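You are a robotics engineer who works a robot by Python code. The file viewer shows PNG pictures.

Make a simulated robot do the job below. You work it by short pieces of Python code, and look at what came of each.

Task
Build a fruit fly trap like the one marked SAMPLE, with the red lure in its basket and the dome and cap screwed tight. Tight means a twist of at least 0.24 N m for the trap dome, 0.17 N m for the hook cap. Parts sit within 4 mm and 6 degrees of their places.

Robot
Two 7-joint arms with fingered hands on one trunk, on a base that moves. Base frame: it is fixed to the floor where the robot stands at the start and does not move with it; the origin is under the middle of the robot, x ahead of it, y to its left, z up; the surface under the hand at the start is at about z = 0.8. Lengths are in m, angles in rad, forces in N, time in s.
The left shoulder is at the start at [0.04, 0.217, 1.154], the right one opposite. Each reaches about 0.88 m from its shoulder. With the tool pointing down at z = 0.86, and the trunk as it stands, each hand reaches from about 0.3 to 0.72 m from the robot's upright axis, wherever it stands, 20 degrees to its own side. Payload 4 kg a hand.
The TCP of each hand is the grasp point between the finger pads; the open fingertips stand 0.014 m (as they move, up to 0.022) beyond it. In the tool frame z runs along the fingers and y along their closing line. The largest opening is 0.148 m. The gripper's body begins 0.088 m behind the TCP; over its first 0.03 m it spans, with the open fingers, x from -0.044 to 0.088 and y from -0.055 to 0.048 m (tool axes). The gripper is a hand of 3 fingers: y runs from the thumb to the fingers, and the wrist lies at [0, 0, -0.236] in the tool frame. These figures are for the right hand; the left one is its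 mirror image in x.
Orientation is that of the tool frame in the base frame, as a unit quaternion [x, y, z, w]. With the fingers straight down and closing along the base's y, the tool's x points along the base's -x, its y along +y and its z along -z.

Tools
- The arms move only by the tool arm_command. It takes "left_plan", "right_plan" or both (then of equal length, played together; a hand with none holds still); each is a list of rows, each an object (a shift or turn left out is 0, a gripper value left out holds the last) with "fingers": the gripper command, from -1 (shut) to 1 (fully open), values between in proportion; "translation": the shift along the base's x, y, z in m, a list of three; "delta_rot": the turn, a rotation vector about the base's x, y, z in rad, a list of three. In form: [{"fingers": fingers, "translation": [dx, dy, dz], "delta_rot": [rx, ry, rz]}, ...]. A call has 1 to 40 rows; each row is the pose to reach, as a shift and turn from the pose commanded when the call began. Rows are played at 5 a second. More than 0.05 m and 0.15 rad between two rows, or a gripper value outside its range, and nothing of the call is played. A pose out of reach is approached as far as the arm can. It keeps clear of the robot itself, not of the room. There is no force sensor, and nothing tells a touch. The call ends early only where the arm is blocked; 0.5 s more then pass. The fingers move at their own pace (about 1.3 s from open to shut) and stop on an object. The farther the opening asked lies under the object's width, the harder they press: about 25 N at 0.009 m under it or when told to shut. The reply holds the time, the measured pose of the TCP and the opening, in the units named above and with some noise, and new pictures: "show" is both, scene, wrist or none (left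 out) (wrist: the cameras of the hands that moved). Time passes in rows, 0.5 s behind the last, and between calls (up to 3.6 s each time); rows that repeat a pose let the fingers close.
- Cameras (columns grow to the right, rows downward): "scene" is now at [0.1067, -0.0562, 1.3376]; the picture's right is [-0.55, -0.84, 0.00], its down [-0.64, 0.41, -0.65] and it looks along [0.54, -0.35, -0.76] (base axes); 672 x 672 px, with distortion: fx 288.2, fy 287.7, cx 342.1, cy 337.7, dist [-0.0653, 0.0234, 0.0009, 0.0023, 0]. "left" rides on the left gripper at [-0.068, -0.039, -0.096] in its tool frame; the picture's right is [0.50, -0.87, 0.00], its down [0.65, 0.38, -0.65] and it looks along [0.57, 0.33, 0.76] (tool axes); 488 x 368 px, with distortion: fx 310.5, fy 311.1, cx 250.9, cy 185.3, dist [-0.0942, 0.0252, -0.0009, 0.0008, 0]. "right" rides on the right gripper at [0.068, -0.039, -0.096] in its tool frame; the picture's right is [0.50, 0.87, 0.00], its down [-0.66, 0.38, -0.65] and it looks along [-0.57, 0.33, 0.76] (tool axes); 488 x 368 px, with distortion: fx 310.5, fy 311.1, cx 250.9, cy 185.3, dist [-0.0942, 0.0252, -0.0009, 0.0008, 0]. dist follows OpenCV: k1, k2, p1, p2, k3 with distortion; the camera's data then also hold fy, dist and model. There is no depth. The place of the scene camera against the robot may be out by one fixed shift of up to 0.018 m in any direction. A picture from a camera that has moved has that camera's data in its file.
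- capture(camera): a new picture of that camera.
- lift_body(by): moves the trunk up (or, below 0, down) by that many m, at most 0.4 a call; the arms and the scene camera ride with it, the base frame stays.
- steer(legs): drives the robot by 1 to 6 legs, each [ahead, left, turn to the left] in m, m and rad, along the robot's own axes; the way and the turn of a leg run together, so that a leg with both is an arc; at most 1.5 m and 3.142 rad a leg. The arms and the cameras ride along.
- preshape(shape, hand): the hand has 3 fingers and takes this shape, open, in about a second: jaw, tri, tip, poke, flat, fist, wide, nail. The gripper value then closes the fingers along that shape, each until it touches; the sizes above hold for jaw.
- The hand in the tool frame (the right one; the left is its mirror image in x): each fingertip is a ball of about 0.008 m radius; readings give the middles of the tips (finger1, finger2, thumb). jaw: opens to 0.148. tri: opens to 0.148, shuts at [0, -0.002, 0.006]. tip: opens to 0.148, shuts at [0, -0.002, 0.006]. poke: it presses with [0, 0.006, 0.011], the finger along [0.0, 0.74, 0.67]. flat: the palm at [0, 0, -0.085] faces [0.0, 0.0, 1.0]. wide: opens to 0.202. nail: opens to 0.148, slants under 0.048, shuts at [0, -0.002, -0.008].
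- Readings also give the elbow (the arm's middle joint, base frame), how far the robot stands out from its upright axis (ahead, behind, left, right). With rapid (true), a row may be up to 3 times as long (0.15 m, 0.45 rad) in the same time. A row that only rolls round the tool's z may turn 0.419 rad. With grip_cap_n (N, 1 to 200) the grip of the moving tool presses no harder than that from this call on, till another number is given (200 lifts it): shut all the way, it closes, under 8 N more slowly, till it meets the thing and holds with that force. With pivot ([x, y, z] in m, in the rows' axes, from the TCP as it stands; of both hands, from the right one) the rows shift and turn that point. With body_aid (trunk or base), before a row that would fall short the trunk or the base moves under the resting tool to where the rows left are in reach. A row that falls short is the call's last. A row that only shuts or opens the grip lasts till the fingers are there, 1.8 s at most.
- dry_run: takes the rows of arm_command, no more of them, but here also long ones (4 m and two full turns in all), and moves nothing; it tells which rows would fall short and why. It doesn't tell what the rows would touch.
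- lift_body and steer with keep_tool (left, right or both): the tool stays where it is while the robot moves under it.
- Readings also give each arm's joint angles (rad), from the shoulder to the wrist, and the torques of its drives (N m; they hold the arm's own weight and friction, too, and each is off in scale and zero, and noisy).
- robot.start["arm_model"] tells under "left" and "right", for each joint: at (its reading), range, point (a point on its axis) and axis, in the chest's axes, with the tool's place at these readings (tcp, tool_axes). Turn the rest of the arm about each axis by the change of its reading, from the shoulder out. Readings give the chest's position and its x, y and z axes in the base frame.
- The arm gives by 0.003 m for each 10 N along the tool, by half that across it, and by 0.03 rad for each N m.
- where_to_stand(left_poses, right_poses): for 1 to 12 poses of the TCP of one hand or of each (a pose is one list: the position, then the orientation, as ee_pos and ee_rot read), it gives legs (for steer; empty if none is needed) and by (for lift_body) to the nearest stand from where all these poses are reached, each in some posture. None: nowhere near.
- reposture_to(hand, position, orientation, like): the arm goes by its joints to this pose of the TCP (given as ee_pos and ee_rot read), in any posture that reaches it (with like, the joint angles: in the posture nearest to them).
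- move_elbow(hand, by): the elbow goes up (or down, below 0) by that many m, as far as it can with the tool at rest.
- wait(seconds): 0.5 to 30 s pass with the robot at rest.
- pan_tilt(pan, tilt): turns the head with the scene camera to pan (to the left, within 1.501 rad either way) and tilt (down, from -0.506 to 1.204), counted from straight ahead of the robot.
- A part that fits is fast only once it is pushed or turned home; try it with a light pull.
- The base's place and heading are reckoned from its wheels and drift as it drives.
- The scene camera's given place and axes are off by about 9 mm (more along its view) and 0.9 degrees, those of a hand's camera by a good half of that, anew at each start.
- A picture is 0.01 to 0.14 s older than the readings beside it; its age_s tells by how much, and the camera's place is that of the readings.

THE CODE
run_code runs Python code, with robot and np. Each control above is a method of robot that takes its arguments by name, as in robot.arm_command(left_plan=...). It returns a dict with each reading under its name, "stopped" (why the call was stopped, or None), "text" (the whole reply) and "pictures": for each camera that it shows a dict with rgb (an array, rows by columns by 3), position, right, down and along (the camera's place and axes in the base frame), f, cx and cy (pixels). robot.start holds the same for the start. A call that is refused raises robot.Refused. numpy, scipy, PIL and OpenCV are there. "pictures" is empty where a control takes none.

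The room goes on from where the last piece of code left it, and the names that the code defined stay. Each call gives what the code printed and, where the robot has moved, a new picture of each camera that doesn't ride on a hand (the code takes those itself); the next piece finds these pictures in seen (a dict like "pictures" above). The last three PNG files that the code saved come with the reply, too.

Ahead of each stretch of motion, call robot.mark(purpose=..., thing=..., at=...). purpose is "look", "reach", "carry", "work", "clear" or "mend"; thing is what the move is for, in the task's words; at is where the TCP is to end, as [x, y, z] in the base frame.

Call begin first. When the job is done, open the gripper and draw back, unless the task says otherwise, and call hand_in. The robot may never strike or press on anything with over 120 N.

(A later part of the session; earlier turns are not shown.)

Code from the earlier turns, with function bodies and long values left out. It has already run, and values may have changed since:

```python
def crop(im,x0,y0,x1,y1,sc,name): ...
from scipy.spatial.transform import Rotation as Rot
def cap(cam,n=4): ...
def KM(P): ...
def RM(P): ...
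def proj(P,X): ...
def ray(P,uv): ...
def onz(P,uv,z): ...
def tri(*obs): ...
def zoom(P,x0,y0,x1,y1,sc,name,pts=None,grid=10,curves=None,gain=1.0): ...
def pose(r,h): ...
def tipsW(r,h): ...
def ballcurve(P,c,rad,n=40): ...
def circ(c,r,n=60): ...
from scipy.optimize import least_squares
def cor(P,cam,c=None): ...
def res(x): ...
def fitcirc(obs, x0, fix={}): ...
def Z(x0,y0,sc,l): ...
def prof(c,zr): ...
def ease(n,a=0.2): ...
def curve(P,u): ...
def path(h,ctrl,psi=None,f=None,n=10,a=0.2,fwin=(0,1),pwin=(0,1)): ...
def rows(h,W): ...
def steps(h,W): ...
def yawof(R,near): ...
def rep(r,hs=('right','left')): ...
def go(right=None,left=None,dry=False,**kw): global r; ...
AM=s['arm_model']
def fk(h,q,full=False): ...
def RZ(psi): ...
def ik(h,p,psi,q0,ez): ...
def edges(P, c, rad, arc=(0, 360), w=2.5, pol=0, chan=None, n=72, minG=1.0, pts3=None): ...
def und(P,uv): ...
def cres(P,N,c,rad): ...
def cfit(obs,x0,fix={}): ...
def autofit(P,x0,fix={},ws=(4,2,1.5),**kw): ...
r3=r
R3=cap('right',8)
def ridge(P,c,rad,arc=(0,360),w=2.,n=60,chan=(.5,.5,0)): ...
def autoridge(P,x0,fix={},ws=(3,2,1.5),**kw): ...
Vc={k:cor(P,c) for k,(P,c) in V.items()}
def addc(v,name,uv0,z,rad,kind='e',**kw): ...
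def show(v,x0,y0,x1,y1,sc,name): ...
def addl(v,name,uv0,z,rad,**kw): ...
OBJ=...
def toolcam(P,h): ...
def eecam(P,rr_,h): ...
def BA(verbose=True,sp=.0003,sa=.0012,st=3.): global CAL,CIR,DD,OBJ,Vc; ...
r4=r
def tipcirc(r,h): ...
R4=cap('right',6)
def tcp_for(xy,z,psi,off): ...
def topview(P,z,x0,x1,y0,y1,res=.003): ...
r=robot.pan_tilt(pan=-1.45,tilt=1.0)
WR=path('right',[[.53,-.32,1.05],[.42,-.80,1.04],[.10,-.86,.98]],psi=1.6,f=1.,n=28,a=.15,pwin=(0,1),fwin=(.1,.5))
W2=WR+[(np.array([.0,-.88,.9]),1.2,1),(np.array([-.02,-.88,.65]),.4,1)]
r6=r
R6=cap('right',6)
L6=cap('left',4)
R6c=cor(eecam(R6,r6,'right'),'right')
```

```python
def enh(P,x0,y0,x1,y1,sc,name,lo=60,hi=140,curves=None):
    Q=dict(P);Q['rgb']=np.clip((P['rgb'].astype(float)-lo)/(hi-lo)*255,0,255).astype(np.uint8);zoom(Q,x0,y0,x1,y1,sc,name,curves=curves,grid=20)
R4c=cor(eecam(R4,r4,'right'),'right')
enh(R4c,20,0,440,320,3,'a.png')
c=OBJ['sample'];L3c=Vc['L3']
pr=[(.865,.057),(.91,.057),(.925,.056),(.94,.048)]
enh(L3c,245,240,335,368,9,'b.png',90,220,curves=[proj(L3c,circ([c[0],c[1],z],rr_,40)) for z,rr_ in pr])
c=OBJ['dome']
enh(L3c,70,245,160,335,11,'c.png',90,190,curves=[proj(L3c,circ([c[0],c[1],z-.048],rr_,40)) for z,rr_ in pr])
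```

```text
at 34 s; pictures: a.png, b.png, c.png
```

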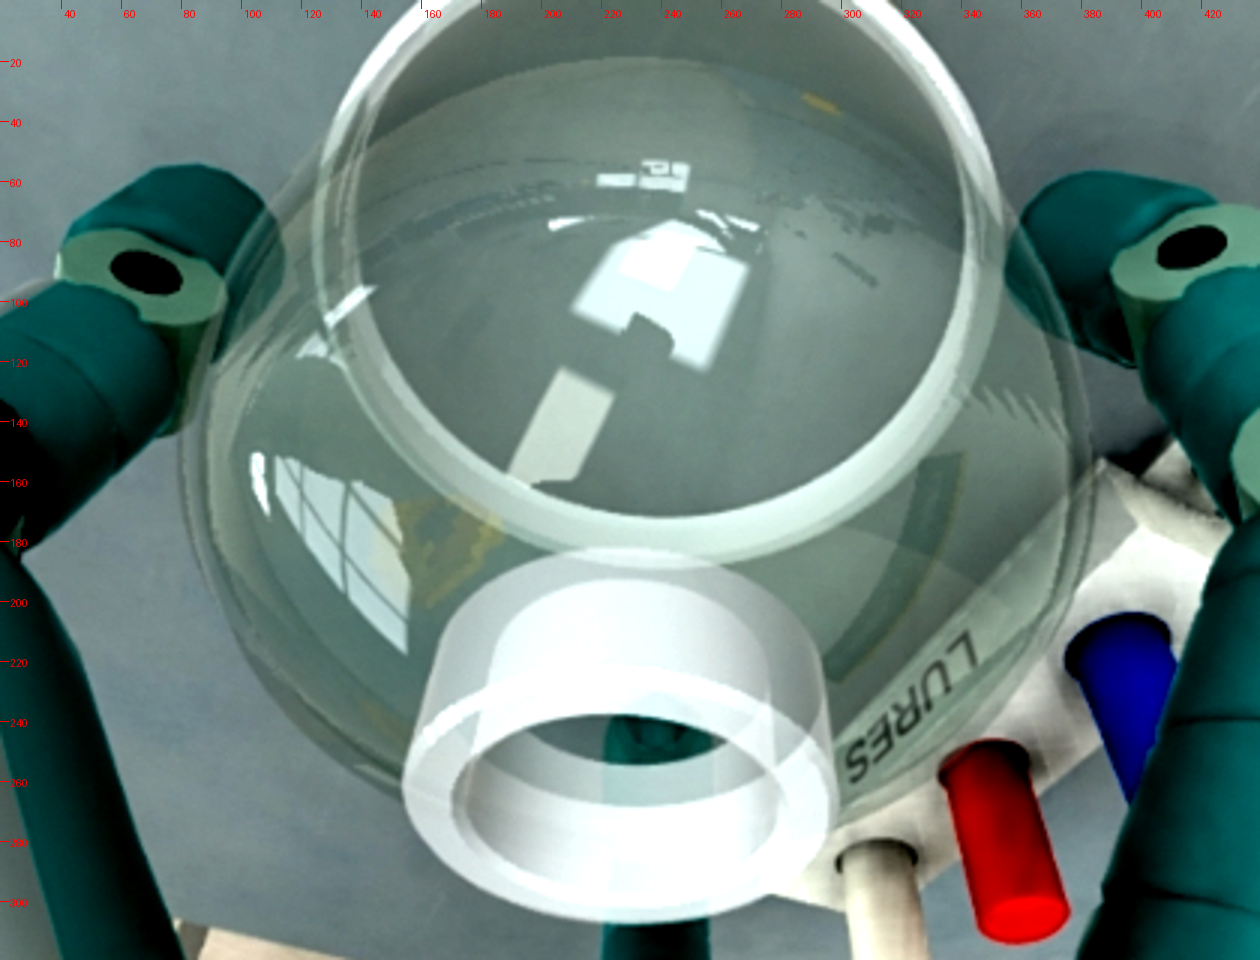

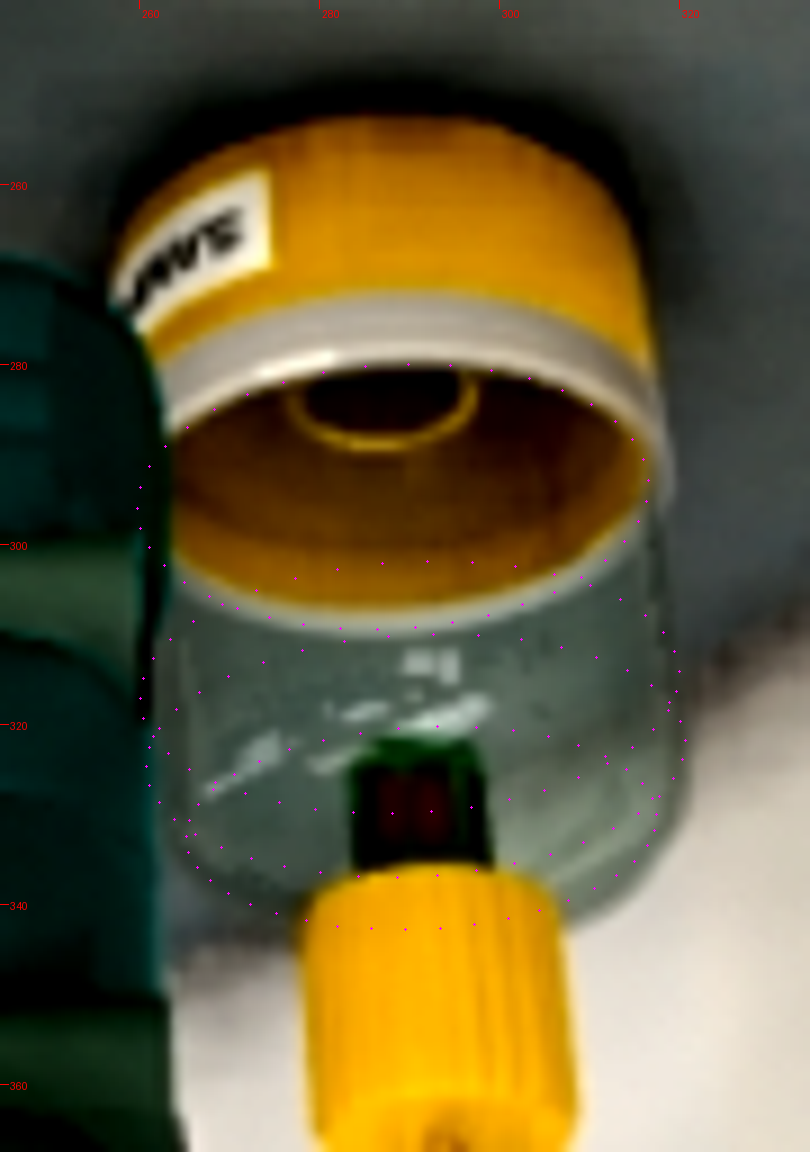

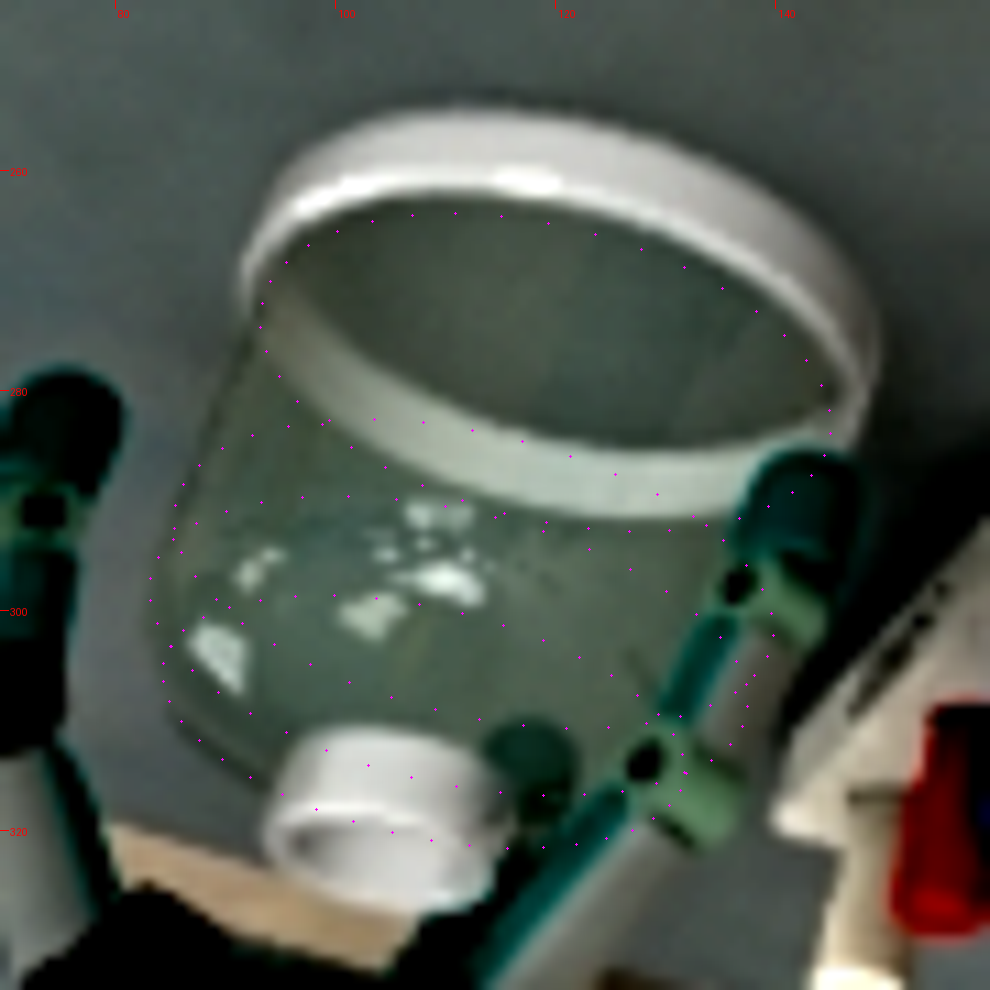

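```python
for psi in (1.05,1.6,.3):
    print('psi',psi)
    W2=[(np.array([.05,-.80,.75]),(1.6+psi)/2,.2),(np.array([.055,-.62,.55]),psi,.1),(np.array([.056,-.56,.48]),psi,0),(np.array([.056,-.53,.44]),psi,0),(np.array([.056,-.528,.40]),psi,0),(np.array([.056,-.528,.36]),psi,0)]
    go(W2,dry=True)
for ex in (0,):
    lo,hi=np.array(AM['right']['range']).T
    for ey in (-.55,-.62,-.68):
        def f(q):
            P,T,J,_=fk('right',q,True);return np.r_[(P-[.056,-.528,.36])*100,Rot.from_matrix(T@RZ(1.05).T).as_rotvec()*20,(J[3][1]-ey)*5]
        o=least_squares(f,[-.4,.4,0,1.1,0,0.5,0],bounds=(lo,hi));print(np.round(o.x,2),o.cost,fk('right',o.x,True)[2][3])
```

```text
psi 1.05
right (np.float64(0.2691189328159578), np.float64(0.27500000000000013))
right hand would fall short: row 2, 3, 4, 5, 6 (row 2: joint 2, 3 at its end (1 is at the shoulder); short by 0.177 m and 0.175 rad; another posture of the arm reaches the last pose; with body_aid the robot looks for a place from which the rows are in reach)
right fingertips at the last pose, as now bent (base frame): [[-0.015, -0.569, 0.354], [0.056, -0.446, 0.354], [0.127, -0.569, 0.354]]
psi 1.6
right (np.float64(0.2691189328159578), np.float64(0.0))
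right hand would fall short: row 2, 3, 4, 5, 6 (row 2: joint 2, 3 at its end (1 is at the shoulder); short by 0.177 m and 0.0 rad; another posture of the arm reaches the last pose; with body_aid the robot looks for a place from which the rows are in reach)
right fingertips at the last pose, as now bent (base frame): [[0.017, -0.6, 0.354], [0.013, -0.458, 0.354], [0.138, -0.526, 0.354]]
psi 0.3
right (np.float64(0.2691189328159578), np.float64(0.6500000000000001))
right hand would fall short: row 2, 3, 4, 5, 6 (row 2: joint 2, 3 at its end (1 is at the shoulder); short by 0.177 m and 0.419 rad; another posture of the arm reaches the last pose; with body_aid the robot looks for a place from which the rows are in reach)
right fingertips at the last pose, as now bent (base frame): [[-0.024, -0.51, 0.354], [0.112, -0.468, 0.354], [0.08, -0.606, 0.354]]
[-0.54  0.14 -0.16  1.24  0.28 -0.8  -2.25] 2.322145169456174e-28 [-0.0958 -0.55    0.8291]
[-0.44  0.37 -0.62  1.24  0.25 -0.78 -1.74] 5.124462119496949e-24 [-0.0612 -0.62    0.8318]
[-0.01  0.57 -1.57  1.24  0.18 -0.77 -0.83] 0.00026867740062971033 [ 0.059  -0.6754  0.8329]
at 34 s; pictures: scene
```

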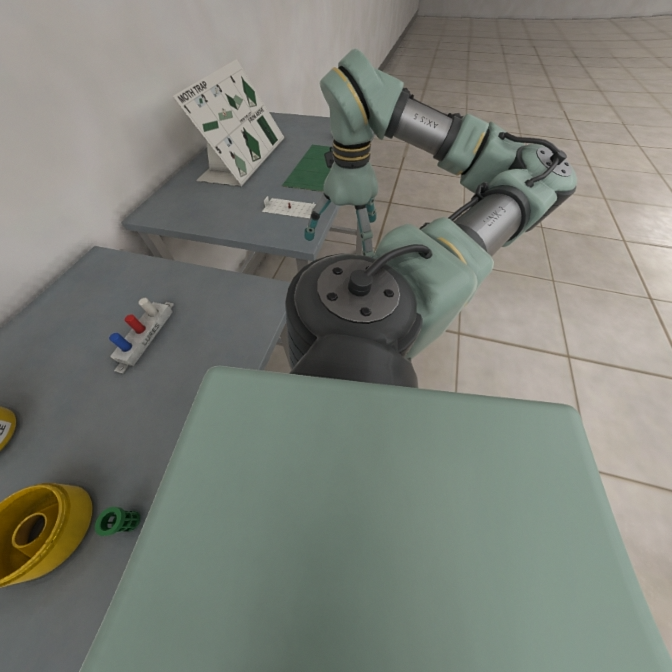

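```python
lo,hi=np.array(AM['right']['range']).T
def ikE(p,psi,q0,E,w=3):
    def f(q):
        P,T,J,_=fk('right',q,True);return np.r_[(P-p)*100,Rot.from_matrix(T@RZ(psi).T).as_rotvec()*20,(J[3]-E)*w]
    o=least_squares(f,np.clip(q0,lo+.01,hi-.01),bounds=(lo,hi));return o.x,np.abs(o.fun[:6]).max(),fk('right',o.x,True)[2][3]
route=[([.056,-.528,.36],1.05,[-.05,-.63,.83]),([.05,-.62,.52],1.05,[-.12,-.72,.93]),([.06,-.78,.7],1.05,[-.12,-.78,1.0]),([.1,-.85,.85],1.05,[-.1,-.8,1.03]),([.14,-.88,.96],1.2,[-.08,-.83,1.08]),([.28,-.85,.97],1.4,[.02,-.86,1.09]),([.40,-.7,.98],1.8,[.16,-.85,1.11]),([.48,-.5,1.0],2.2,[.33,-.75,1.14]),([.53,-.297,.98],2.5,[.42,-.55,1.18])]
SOL={}
for nm,q in (('q6-',[-.44,.37,-.62,1.24,.25,-.78,-1.74]),('q6+',[-.44,.37,-.62,1.24,-2.6,.78,1.7]),('q6+b',[-.44,.37,-.62,1.24,2.7,.78,1.7])):
    print(nm);SOL[nm]=[]
    for p,psi,E in route:
        q,e,el=ikE(np.array(p),psi,q,np.array(E));SOL[nm].append(q);print(p,np.round(q,2),round(e,2),el)
q0=np.array(r['right_joint angles'])
for nm in('q6-','q6+'):
  for k in (1,2,3):
    q1=SOL[nm][k];print(nm,k)
    for u in np.linspace(0,1,7)[1:]:
        P,T,J,_=fk('right',q0+(q1-q0)*u,True);print('  ',np.round(P,2),np.round(T[:,2],2),np.round(J[3],2))
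```

```text
q6-
[0.056, -0.528, 0.36] [-0.41  0.41 -0.71  1.24  0.24 -0.78 -1.64] 0.0 [-0.051  -0.6309  0.8322]
[0.05, -0.62, 0.52] [-0.83  0.68 -0.29  1.95  0.55 -1.12 -1.75] 0.0 [-0.1306 -0.7264  0.9401]
[0.06, -0.78, 0.7] [-1.15  0.57  0.74  2.2   1.41 -1.61 -2.3 ] 0.01 [-0.1996 -0.7152  1.0147]
[0.1, -0.85, 0.85] [-1.05  0.71  1.27  2.19  2.15 -2.33 -1.98] 0.01 [-0.1567 -0.7621  1.0199]
[0.14, -0.88, 0.96] [-1.08  0.96  1.56  2.07  2.77 -2.82 -1.64] 0.0 [-0.1011 -0.8181  1.0689]
[0.28, -0.85, 0.97] [-0.71  1.3   1.11  1.97  2.63 -2.66 -1.69] 0.0 [ 0.025  -0.8611  1.0921]
[0.4, -0.7, 0.98] [-1.15  1.8   1.28  2.04  2.37 -2.   -2.02] 0.0 [ 0.1664 -0.8518  1.1936]
[0.48, -0.5, 1.0] [-1.15  2.39  1.24  1.92  2.38 -1.73 -2.15] 0.0 [ 0.3271 -0.7321  1.2639]
[0.53, -0.297, 0.98] [-1.15  2.57  1.19  1.94  2.13 -1.15 -2.48] 6.2 [ 0.3605 -0.6783  1.2772]
q6+
[0.056, -0.528, 0.36] [-0.51  0.25 -0.22  1.15 -2.86  0.65  0.29] 2.92 [-0.0858 -0.5856  0.8315]
[0.05, -0.62, 0.52] [-0.89  0.59 -0.06  1.88 -2.86  1.03  0.42] 2.7 [-0.1544 -0.7047  0.9413]
[0.06, -0.78, 0.7] [-1.15  0.57  0.74  2.2  -2.69  1.61 -0.11] 0.01 [-0.1997 -0.7151  1.0147]
[0.1, -0.85, 0.85] [-1.05  0.71  1.27  2.19 -2.72  2.33 -0.56] 0.01 [-0.1568 -0.762   1.0199]
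[0.14, -0.88, 0.96] [-1.09  0.96  1.57  2.07 -2.86  2.79 -0.99] 0.0 [-0.1022 -0.8181  1.071 ]
[0.28, -0.85, 0.97] [-0.71  1.3   1.11  1.97 -2.74  2.66 -0.78] 0.0 [ 0.025  -0.8611  1.092 ]
[0.4, -0.7, 0.98] [-1.15  1.8   1.28  2.04 -2.1   2.   -0.21] 0.0 [ 0.1664 -0.8518  1.1936]
[0.48, -0.5, 1.0] [-1.15  2.39  1.24  1.92 -1.83  1.73 -0.07] 0.0 [ 0.327  -0.7322  1.2639]
[0.53, -0.297, 0.98] [-1.15  2.57  1.19  1.94 -1.64  1.15  0.03] 6.19 [ 0.3605 -0.6783  1.2772]
q6+b
[0.056, -0.528, 0.36] [ 0.13  0.55 -1.87  1.24  2.86  0.78  2.2 ] 0.31 [ 0.0961 -0.6707  0.832 ]
[0.05, -0.62, 0.52] [-0.22  1.07 -1.33  1.95  2.86  1.01  1.71] 0.1 [ 0.0266 -0.8093  0.9592]
[0.06, -0.78, 0.7] [-0.24  1.78 -1.39  2.2   2.86  0.49  2.14] 0.05 [ 0.0782 -0.8656  1.2006]
[0.1, -0.85, 0.85] [-0.05  2.24 -1.42  2.19  2.37 -0.1   3.  ] 0.05 [ 0.0774 -0.806   1.3603]
[0.14, -0.88, 0.96] [ 0.2   2.45 -1.28  2.07  2.58 -0.68  3.  ] 0.04 [ 0.0191 -0.7573  1.4152]
[0.28, -0.85, 0.97] [-0.17  2.45 -0.81  1.96  2.76 -0.72  3.  ] 0.05 [ 0.1274 -0.7508  1.4173]
[0.4, -0.7, 0.98] [-0.41  2.57 -0.28  2.01  2.8  -0.73  3.  ] 1.41 [ 0.2099 -0.7082  1.4209]
[0.48, -0.5, 1.0] [-0.65  2.57  0.33  1.91  2.79 -0.87  3.  ] 5.32 [ 0.274  -0.6933  1.3866]
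[0.53, -0.297, 0.98] [-1.12  2.57  0.96  1.76  2.54 -0.89  3.  ] 10.49 [ 0.3578 -0.6811  1.2797]
q6- 1
   [ 0.24 -0.82  0.99] [ 0.11  0.09 -0.99] [-0.07 -0.84  1.21]
   [ 0.35 -0.68  0.95] [ 0.21  0.49 -0.85] [ 0.04 -0.87  1.2 ]
   [ 0.43 -0.57  0.91] [ 0.38  0.78 -0.5 ] [ 0.1  -0.87  1.12]
   [ 0.46 -0.55  0.82] [ 0.7   0.62 -0.35] [ 0.09 -0.84  1.02]
   [ 0.36 -0.61  0.64] [ 0.68  0.2  -0.7 ] [-0.   -0.79  0.94]
   [ 0.05 -0.62  0.52] [-0. -0. -1.] [-0.13 -0.73  0.94]
q6- 2
   [ 0.27 -0.78  1.03] [ 0.23  0.15 -0.96] [-0.06 -0.84  1.22]
   [ 0.39 -0.6   1.06] [ 0.35  0.69 -0.64] [ 0.05 -0.87  1.2 ]
   [ 0.48 -0.53  1.11] [ 0.57  0.82 -0.04] [ 0.1  -0.86  1.11]
   [ 0.54 -0.64  1.01] [ 0.95  0.32 -0.03] [ 0.06 -0.84  1.  ]
   [ 0.39 -0.77  0.79] [ 0.74 -0.09 -0.67] [-0.06 -0.79  0.96]
   [ 0.06 -0.78  0.7 ] [-0.  0. -1.] [-0.2  -0.72  1.01]
q6- 3
   [ 0.29 -0.77  1.07] [ 0.39  0.19 -0.9 ] [-0.07 -0.84  1.22]
   [ 0.42 -0.58  1.18] [ 0.56  0.73 -0.38] [ 0.04 -0.86  1.22]
   [ 0.51 -0.6   1.28] [0.77 0.58 0.25] [ 0.1  -0.87  1.14]
   [ 0.55 -0.77  1.14] [ 1.   -0.04 -0.02] [ 0.08 -0.85  1.05]
   [ 0.39 -0.85  0.91] [ 0.63 -0.19 -0.75] [-0.02 -0.82  0.99]
   [ 0.1  -0.85  0.85] [-0.  0. -1.] [-0.16 -0.76  1.02]
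q6+ 1
   [ 0.2  -0.91  1.01] [-0.07 -0.32 -0.95] [-0.06 -0.84  1.21]
   [ 0.32 -0.89  0.94] [ 0.01 -0.4  -0.92] [ 0.05 -0.87  1.19]
   [ 0.37 -0.81  0.81] [ 0.09 -0.27 -0.96] [ 0.11 -0.86  1.11]
   [ 0.34 -0.72  0.67] [ 0.1  -0.05 -0.99] [ 0.08 -0.83  1.  ]
   [ 0.23 -0.65  0.57] [ 0.07  0.12 -0.99] [-0.02 -0.78  0.93]
   [ 0.05 -0.63  0.52] [ 0.01  0.13 -0.99] [-0.15 -0.7   0.94]
q6+ 2
   [ 0.2  -0.89  1.03] [-0.05 -0.31 -0.95] [-0.06 -0.84  1.22]
   [ 0.32 -0.84  0.99] [ 0.03 -0.34 -0.94] [ 0.05 -0.87  1.2 ]
   [ 0.37 -0.75  0.88] [ 0.09 -0.15 -0.98] [ 0.11 -0.86  1.11]
   [ 0.34 -0.7   0.79] [ 0.1   0.08 -0.99] [ 0.06 -0.84  1.  ]
   [ 0.24 -0.71  0.71] [ 0.1   0.16 -0.98] [-0.06 -0.79  0.96]
   [ 0.06 -0.78  0.7 ] [-0.  0. -1.] [-0.2  -0.72  1.01]
q6+ 3
   [ 0.19 -0.88  1.06] [-0.04 -0.29 -0.96] [-0.07 -0.84  1.22]
   [ 0.3  -0.84  1.05] [ 0.03 -0.33 -0.94] [ 0.04 -0.86  1.22]
   [ 0.35 -0.77  0.99] [ 0.1  -0.18 -0.98] [ 0.1  -0.87  1.14]
   [ 0.34 -0.75  0.91] [ 0.11  0.03 -0.99] [ 0.08 -0.85  1.05]
   [ 0.26 -0.78  0.85] [ 0.09  0.12 -0.99] [-0.02 -0.82  0.99]
   [ 0.1  -0.85  0.85] [-0.  0. -1.] [-0.16 -0.76  1.02]
at 34 s; pictures: none, as the robot has not moved
```

```python
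WR=path('right',[[-.04,-.88,.95],[-.08,-.86,.66]],psi=.7,f=.3,n=14,a=.25)
go(WR,dry=True)
robot.mark(purpose='mend',thing='trap dome',at=[.056,-.528,.365])
go(WR);r7=r
R7=cap('right',6)
zoom(R7,0,0,488,368,3,'a.png',grid=40,gain=1.1)
```

```text
right (np.float64(0.0478495213760688), np.float64(0.08513513513513526))
every row is in reach
right fingertips at the last pose, as now bent (base frame): [[-0.161, -0.874, 0.654], [-0.052, -0.783, 0.654], [-0.027, -0.923, 0.654]]
t 43.1 stopped None base [0.0259, -0.2901, 0.001] chest [0.0281, -0.2883, 1.1543]
right p [-0.0791 -0.8613  0.6608] err mm [ 0.9 -1.3  0.8] psi 0.700 err 0.000 z [-0.0021  0.0056 -1.    ] w 0.096
   q [-0.061, 1.611, -1.998, 1.745, -1.19, -0.583, 0.735] tau [-3.61, 18.58, -3.83, 0.49, -0.14, 0.2, -0.11] elbow [0.0509, -0.8694, 1.1424]
   tips [[0.0474, 0.0275, 0.006], [-0.0478, 0.0286, 0.0066], [-0.0006, -0.0558, 0.0062]]
at 43 s; pictures: scene, a.png
```

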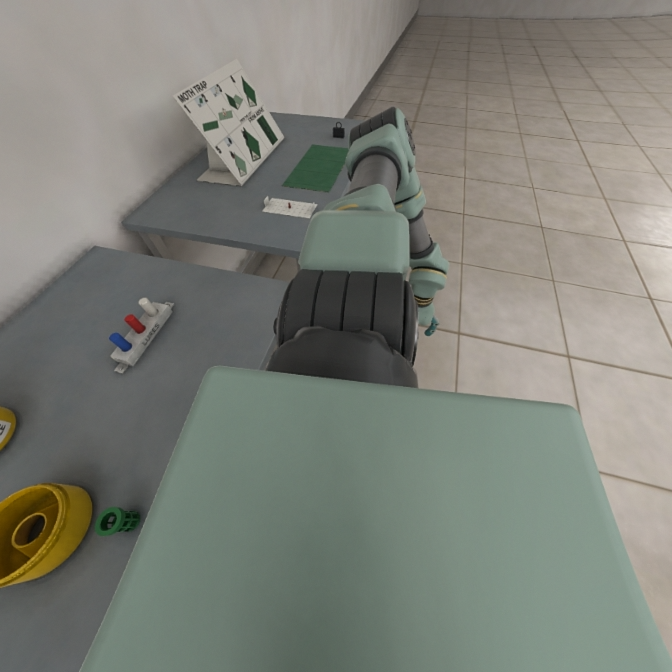

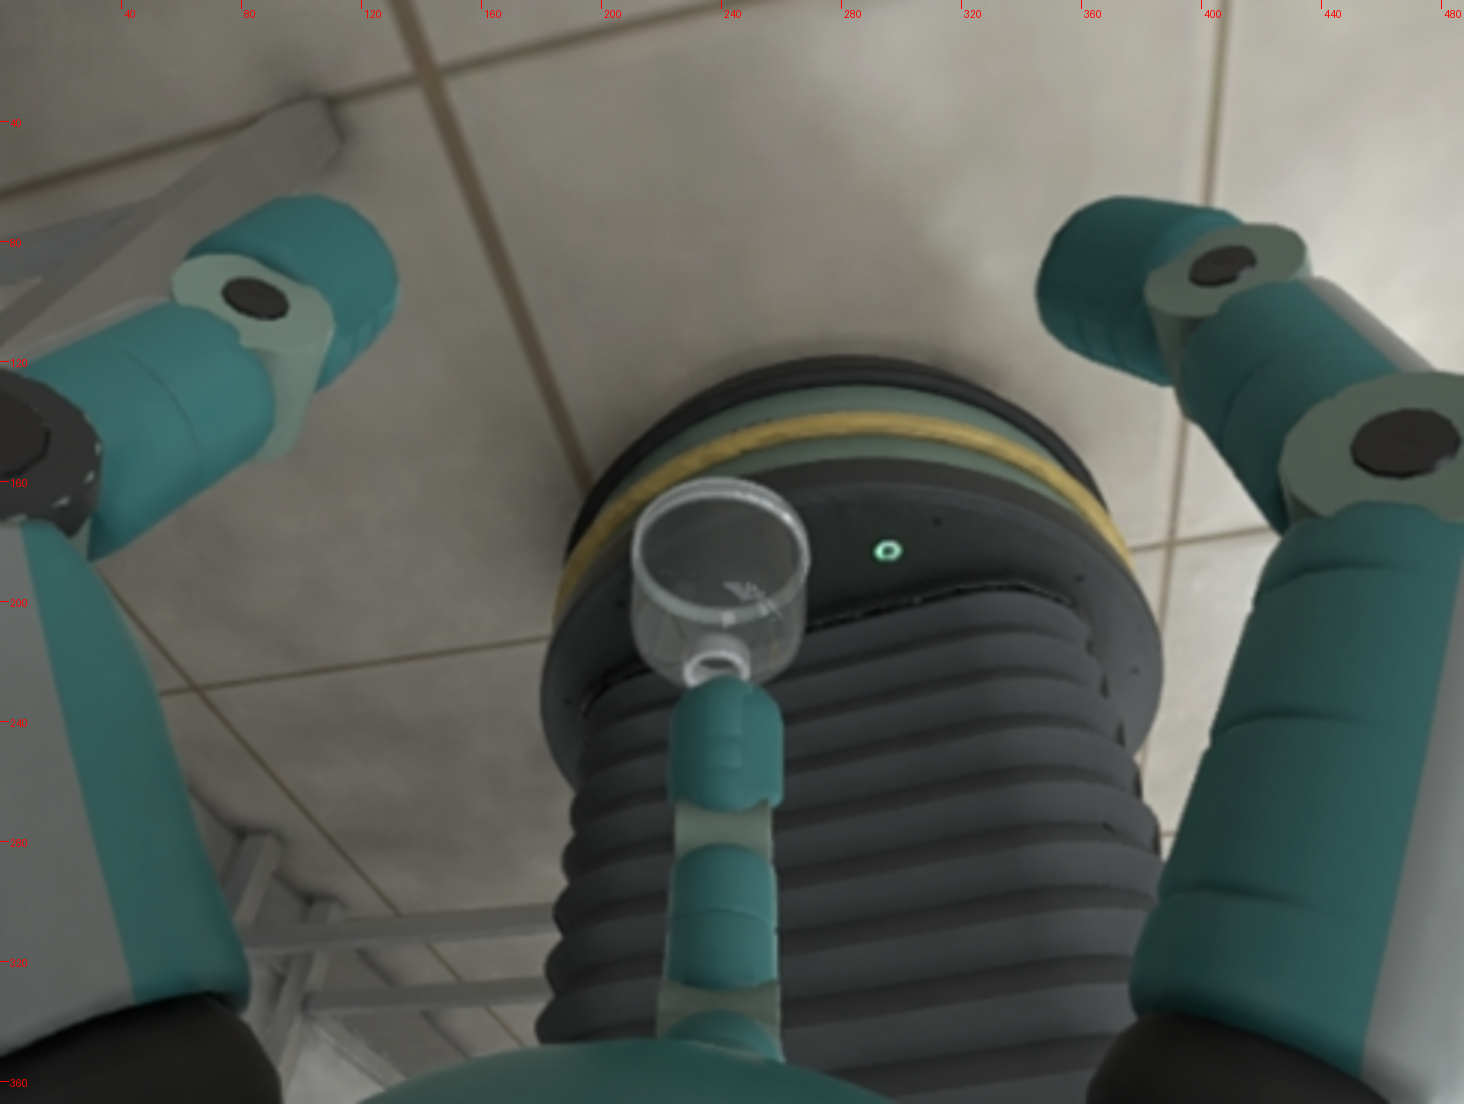

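```python
R7c=cor(eecam(R7,r7,'right'),'right')
print('neck',tri((R6c,(192.7,115.7)),(R7c,(238.5,223))))
print('ring',tri((R6c,(198.5,97)),(R7c,(239.8,184))))
print('led',tri((R6c,(226.4,125.3)),(R7c,(295.5,183))))
zoom(R7c,200,145,290,240,12,'a.png',grid=5,gain=1.5)
for z in (.24,.25,.26):print([onz(R7c,uv,z) for uv in((270,208),(330,194),(200,228))])
WR=path('right',[[-.03,-.80,.55],[.056,-.56,.52],[.057,-.545,.46]],psi=1.05,f=0.,n=14,a=.25)
go(WR+[(np.array([.057,-.535,.42]),1.05,0),(np.array([.057,-.535,.36]),1.05,0)],dry=True)
```

```text
neck (array([ 0.0565, -0.5261,  0.3627]), [array([0.1, 0.3]), array([-0.4, -0.3])])
ring (array([ 0.0561, -0.5261,  0.2496]), [array([0. , 0.2]), array([-0.2, -0.1])])
led (array([-0.0583, -0.4867,  0.247 ]), [array([0.1, 0.3]), array([-0.3, -0.2])])
[array([ 0.0178, -0.4241,  0.24  ]), array([-0.1252, -0.4209,  0.24  ]), array([ 0.2054, -0.4147,  0.24  ])]
[array([ 0.0153, -0.4338,  0.25  ]), array([-0.1249, -0.4307,  0.25  ]), array([ 0.1994, -0.4246,  0.25  ])]
[array([ 0.0129, -0.4436,  0.26  ]), array([-0.1246, -0.4405,  0.26  ]), array([ 0.1934, -0.4346,  0.26  ])]
right (np.float64(0.06), np.float64(0.03310810810810816))
every row is in reach
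right fingertips at the last pose, as now bent (base frame): [[0.009, -0.563, 0.354], [0.057, -0.479, 0.354], [0.106, -0.563, 0.354]]
at 43 s; pictures: scene, a.png
```

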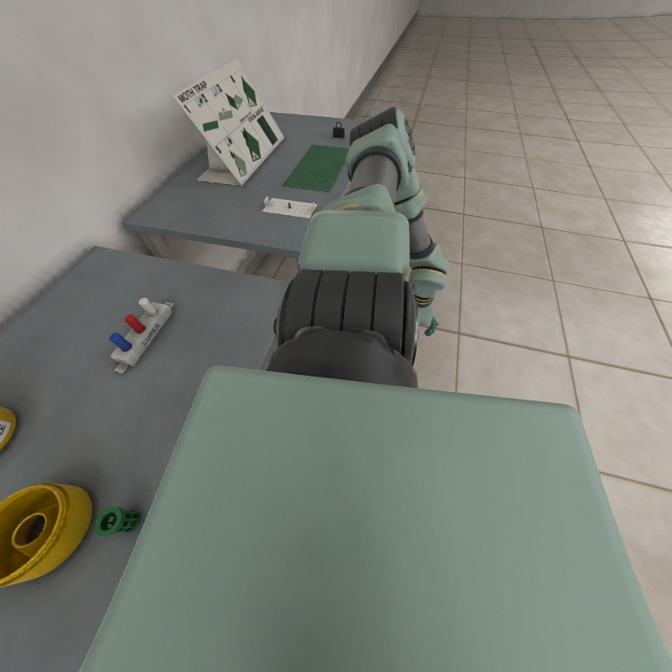

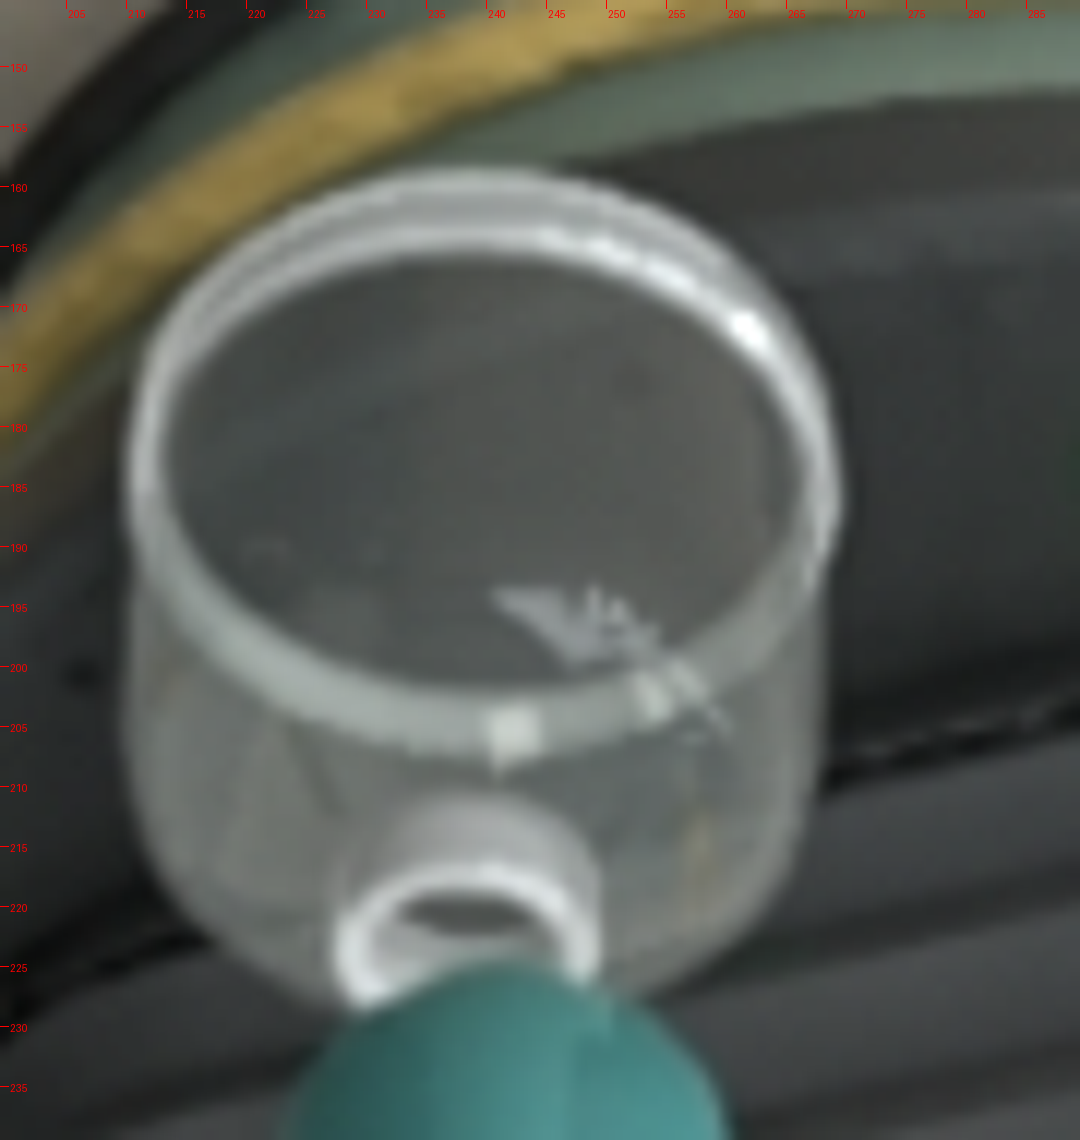

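```python
for psi in (0.,2.09):
    WR=path('right',[[-.03,-.80,.55],[.056,-.58,.50],[.056,-.528,.47],[.056,-.528,.42]],psi=psi,f=0.,n=20,a=.25,pwin=(0,.8))
    go(WR+[(np.array([.056,-.526,.39]),psi,0),(np.array([.056,-.526,.36]),psi,0)],dry=True)
```

```text
right (np.float64(0.04141457598172912), np.float64(0.05833333333333335))
every row is in reach
right fingertips at the last pose, as now bent (base frame): [[0.008, -0.498, 0.354], [0.104, -0.498, 0.354], [0.056, -0.582, 0.354]]
right (np.float64(0.04141457598172912), np.float64(0.11583333333333345))
every row is in reach
right fingertips at the last pose, as now bent (base frame): [[0.055, -0.582, 0.354], [0.008, -0.498, 0.354], [0.105, -0.498, 0.354]]
at 43 s; pictures: scene
```

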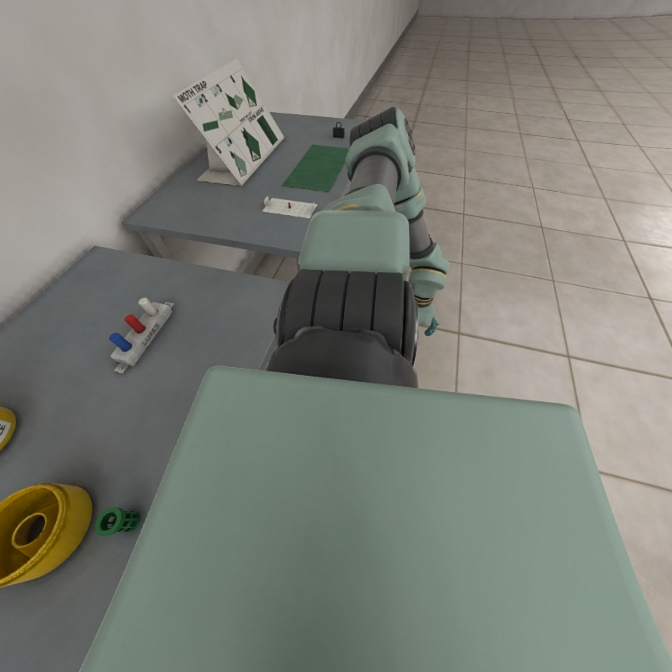

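```python
WR=path('right',[[-.03,-.80,.55],[.056,-.58,.50],[.056,-.528,.47],[.056,-.528,.41]],psi=0.,f=0.,n=20,a=.25,pwin=(0,.8))
robot.mark(purpose='mend',thing='trap dome',at=[.056,-.526,.361])
go(WR+[WR[-1]]);r8=r
R8=cap('right',8);R8c=cor(eecam(R8,r8,'right'),'right')
zoom(R8c,0,0,488,368,3,'a.png',grid=20,gain=1.1,curves=[proj(R8c,circ([.0563,-.5261,z],rr_)) for z,rr_ in((.362,.0152),(.362,.0205),(.243,.0585))])
```

```text
t 48.2 stopped None base [0.0259, -0.2901, 0.001] chest [0.0277, -0.2876, 1.1546]
right p [ 0.0563 -0.5277  0.4104] err mm [0.3 0.3 0.4] psi 0.002 err 0.002 z [-0.002 -0.    -1.   ] w 0.0752
   q [0.08, 0.686, -1.733, 1.531, 0.229, -0.984, 0.403] tau [0.01, 7.12, -1.09, 4.22, -0.06, 0.18, -0.19] elbow [0.0824, -0.7152, 0.8555]
   tips [[0.0383, 0.0221, 0.0065], [-0.0393, 0.0238, 0.0059], [-0.0001, -0.0462, 0.0059]]
at 48 s; pictures: scene, a.png
```

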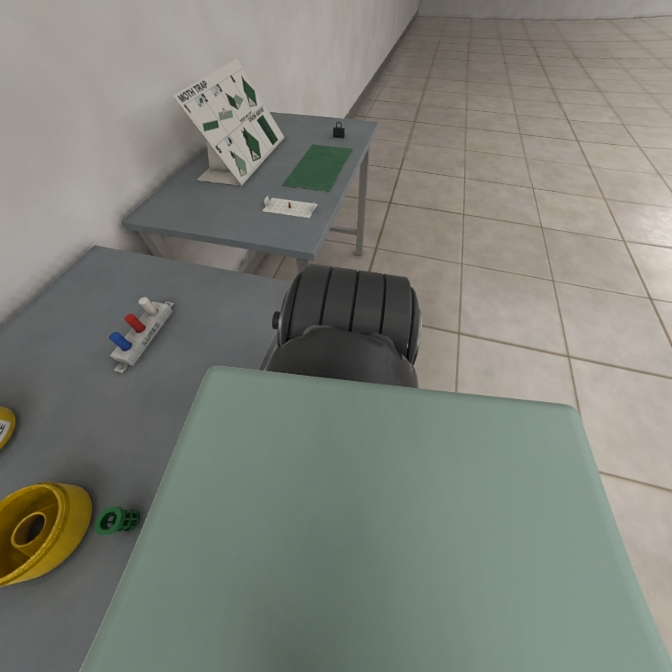

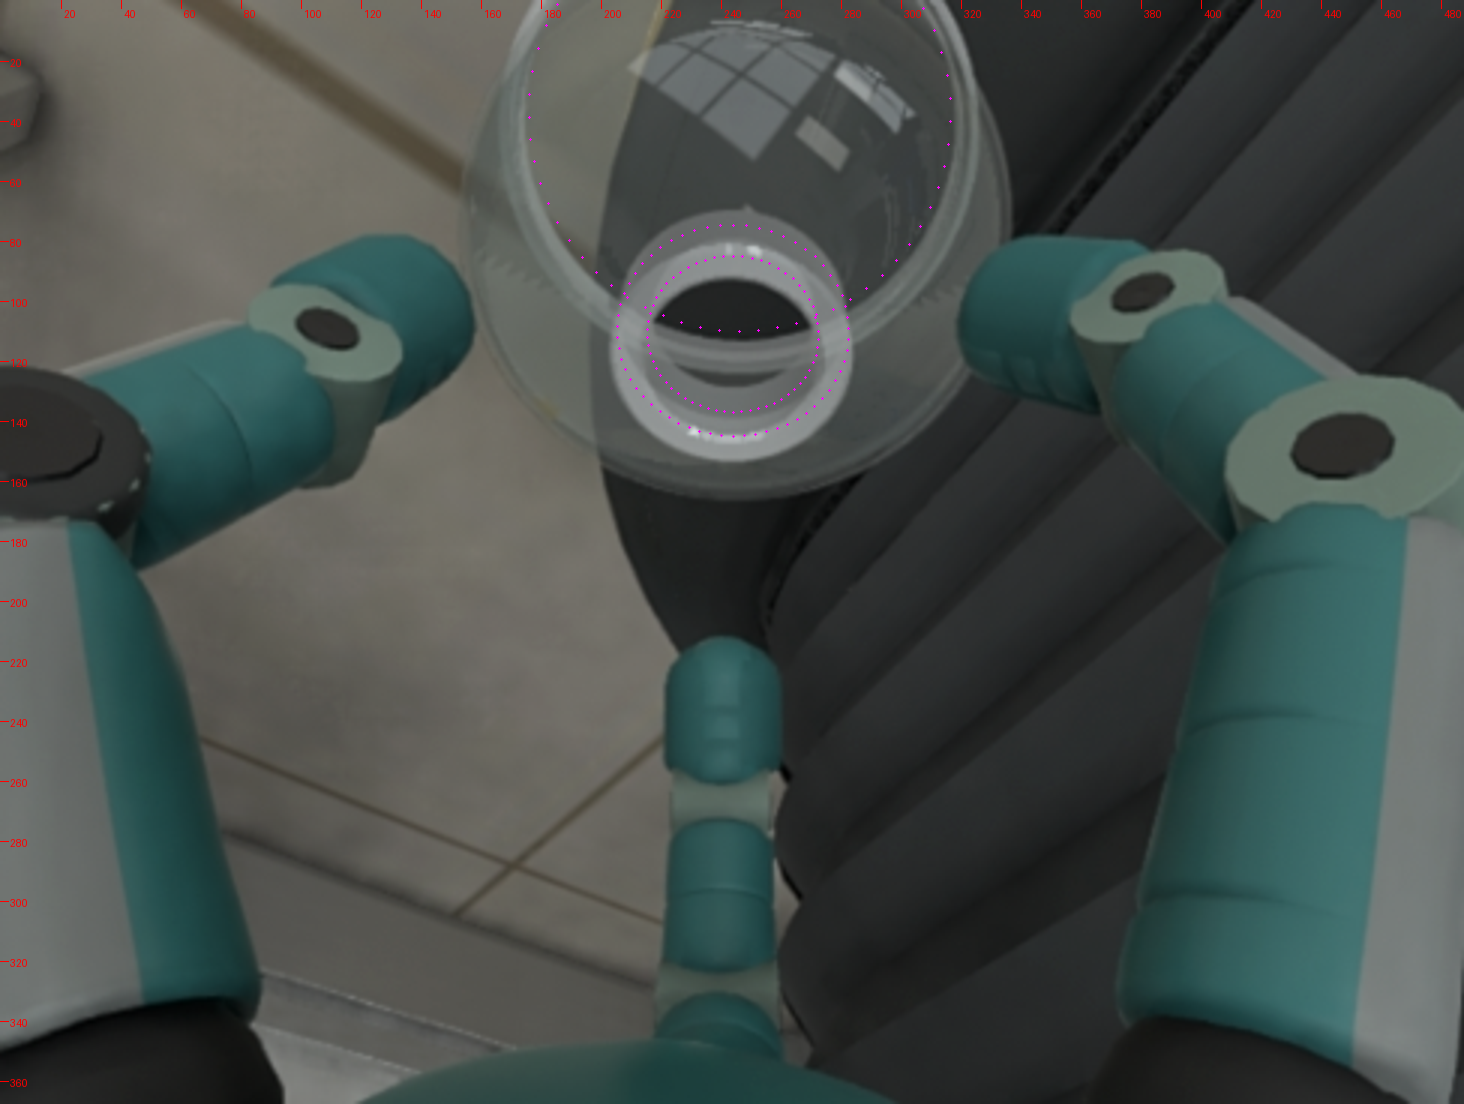

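```python
def bodyfit(obs,x0,tilt=False,fixz=None):
    # obs: (P,edgepts,dz,rad); body origin x0 (x,y,z); optional tilt
    O=[(P,und(P,E),dz,rad) for P,E,dz,rad in obs]
    def f(q):
        out=[]
        for P,N,dz,rad in O:
            Q=dict(P);o=np.array(q[:3]) if fixz is None else np.r_[q[:2],fixz]
            if tilt:
                T=Rot.from_rotvec([q[3],q[4],0]).as_matrix();Q['position']=T.T@(P['position']-o)+o
                Q['right'],Q['down'],Q['along']=RM(P)@T
            out.append(cres(Q,N,o+[0,0,dz],rad))
        return np.concatenate(out)
    o=least_squares(f,np.r_[x0,[0,0] if tilt else []],loss='soft_l1',f_scale=.3,x_scale=1e-3);return o.x,round(float(np.median(np.abs(o.fun))),2)
xn,En,m=autofit(R8c,[.0563,-.5261,.366,.0207],{3:.0207},pol=-1,arc=(85,275),ws=(5,2.5,1.5));print(xn,m)
xi,Ei,m=autofit(R8c,list(xn[:3])+[.0152],{2:xn[2]},pol=1,arc=(-70,70),ws=(4,2,1.5));print(xi,m)
xr,Er,m=autofit(R8c,[.0563,-.5261,.247,.0588],{3:.0588},pol=1,arc=(70,290),ws=(3,2,1.5));print(xr,m)
print(bodyfit([(R8c,En,.1215,.0207),(R8c,Ei,.1215,.0152),(R8c,Er,0,.0588)],xr[:3]))
print(bodyfit([(R8c,En,.1215,.0207),(R8c,Ei,.1215,.0152),(R8c,Er,0,.0588)],xr[:3],True))
zoom(R8c,150,0,340,170,6,'a.png',curves=[En,Ei,Er])
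# same for earlier views on table
for nm,P,rr_ in (('R3',R3,r3),('R4',R4,r4)):
    Pc=cor(eecam(P,rr_,'right'),'right');c0=onz(Pc,(239,271) if nm=='R3' else (226,265),.9187)
    a,En_,m=autofit(Pc,[c0[0],c0[1],.9187,.0207],{3:.0207,2:.9187},pol=-1,arc=(100,260),ws=(5,2.5,1.5))
    b,Er_,m=autofit(Pc,[a[0],a[1],.797,.0588],{3:.0588},pol=1,arc=(90,270),ws=(3,2,1.5),minG=.5)
    print(nm,a,b,bodyfit([(Pc,En_,.1215,.0207),(Pc,Er_,0,.0588)],b[:3]),pose(rr_,'right')[0])
```

```text
[ 0.057  -0.5259  0.369   0.0207] 0.01
[ 0.0569 -0.526   0.369   0.015 ] 0.03
[ 0.0566 -0.5257  0.2481  0.0588] 0.1
(array([ 0.0572, -0.5257,  0.2472]), 0.12)
(array([ 0.057 , -0.5256,  0.2473,  0.0017,  0.002 ]), 0.1)
R3 [ 0.4493 -0.5915  0.9187  0.0207] [ 0.4492 -0.5912  0.7979  0.0588] (array([ 0.4494, -0.5922,  0.7969]), 0.16) [ 0.447  -0.5908  0.868 ]
R4 [ 0.4467 -0.5907  0.9187  0.0207] [ 0.4467 -0.59    0.7977  0.0588] (array([ 0.4468, -0.5905,  0.7973]), 0.15) [ 0.4485 -0.59    0.8682]
at 48 s; pictures: a.png
```

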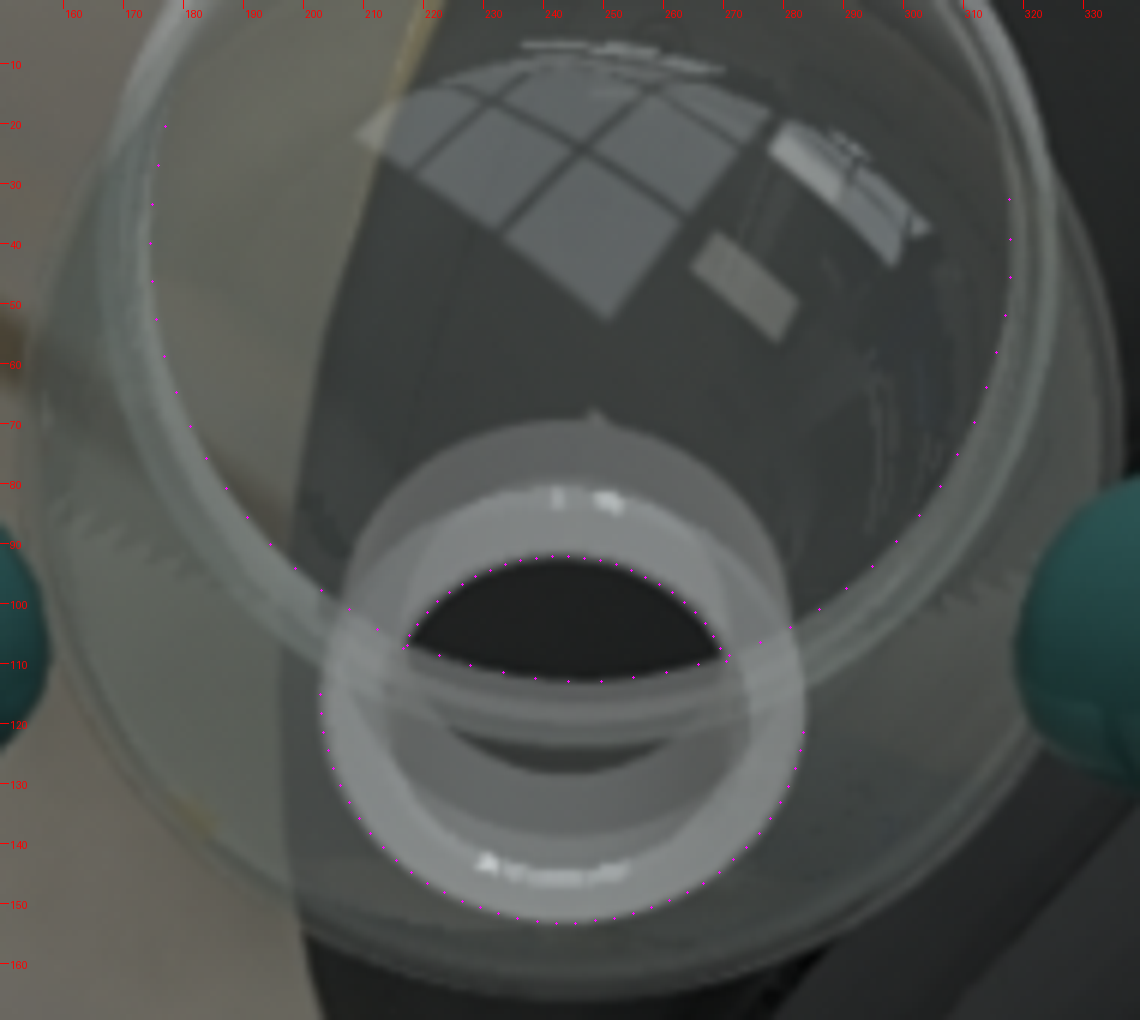

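```python
x,E,m=autofit(R8c,[.057,-.5258,.353,.0207],{0:.057,1:-.5258,3:.0207},pol=-1,arc=(-50,50),ws=(3,1.5));print('neck bottom',x,m)
pg=np.array([.0564,-.5262,.3680])
WR=path('right',[[.0564,-.5262,.39],pg],f=-.15,n=7,a=.35)
go(WR+[WR[-1]]);r9=r
R9=cap('right',8);R9c=cor(eecam(R9,r9,'right'),'right')
xn,En,m=autofit(R9c,[.057,-.5258,.369,.0207],{3:.0207},pol=-1,arc=(85,275),ws=(5,2.5,1.5));print(xn,m)
zoom(R9c,80,40,400,300,4,'a.png',grid=20,gain=1.2,curves=[En]+[ballcurve(R9c,c,.008) for c in tipsW(r9,'right')])
```

```text
neck bottom [ 0.057  -0.5258  0.3534  0.0207] 0.07
t 49.9 stopped None base [0.0259, -0.2901, 0.001] chest [0.0277, -0.2875, 1.1546]
right p [ 0.055  -0.5261  0.3681] err mm [-1.4  0.1  0.1] psi 0.002 err 0.002 z [-0.002 -0.    -1.   ] w 0.0646
   q [0.07, 0.588, -1.735, 1.302, 0.18, -0.829, 0.374] tau [-0.31, 6.21, -0.98, 3.45, -0.03, 0.2, -0.22] elbow [0.0829, -0.6824, 0.8333]
   tips [[0.0337, 0.0203, 0.0055], [-0.0339, 0.0204, 0.0061], [-0.0001, -0.0402, 0.0055]]
[ 0.0565 -0.5259  0.3678  0.0207] 0.11
at 50 s; pictures: scene, a.png
```

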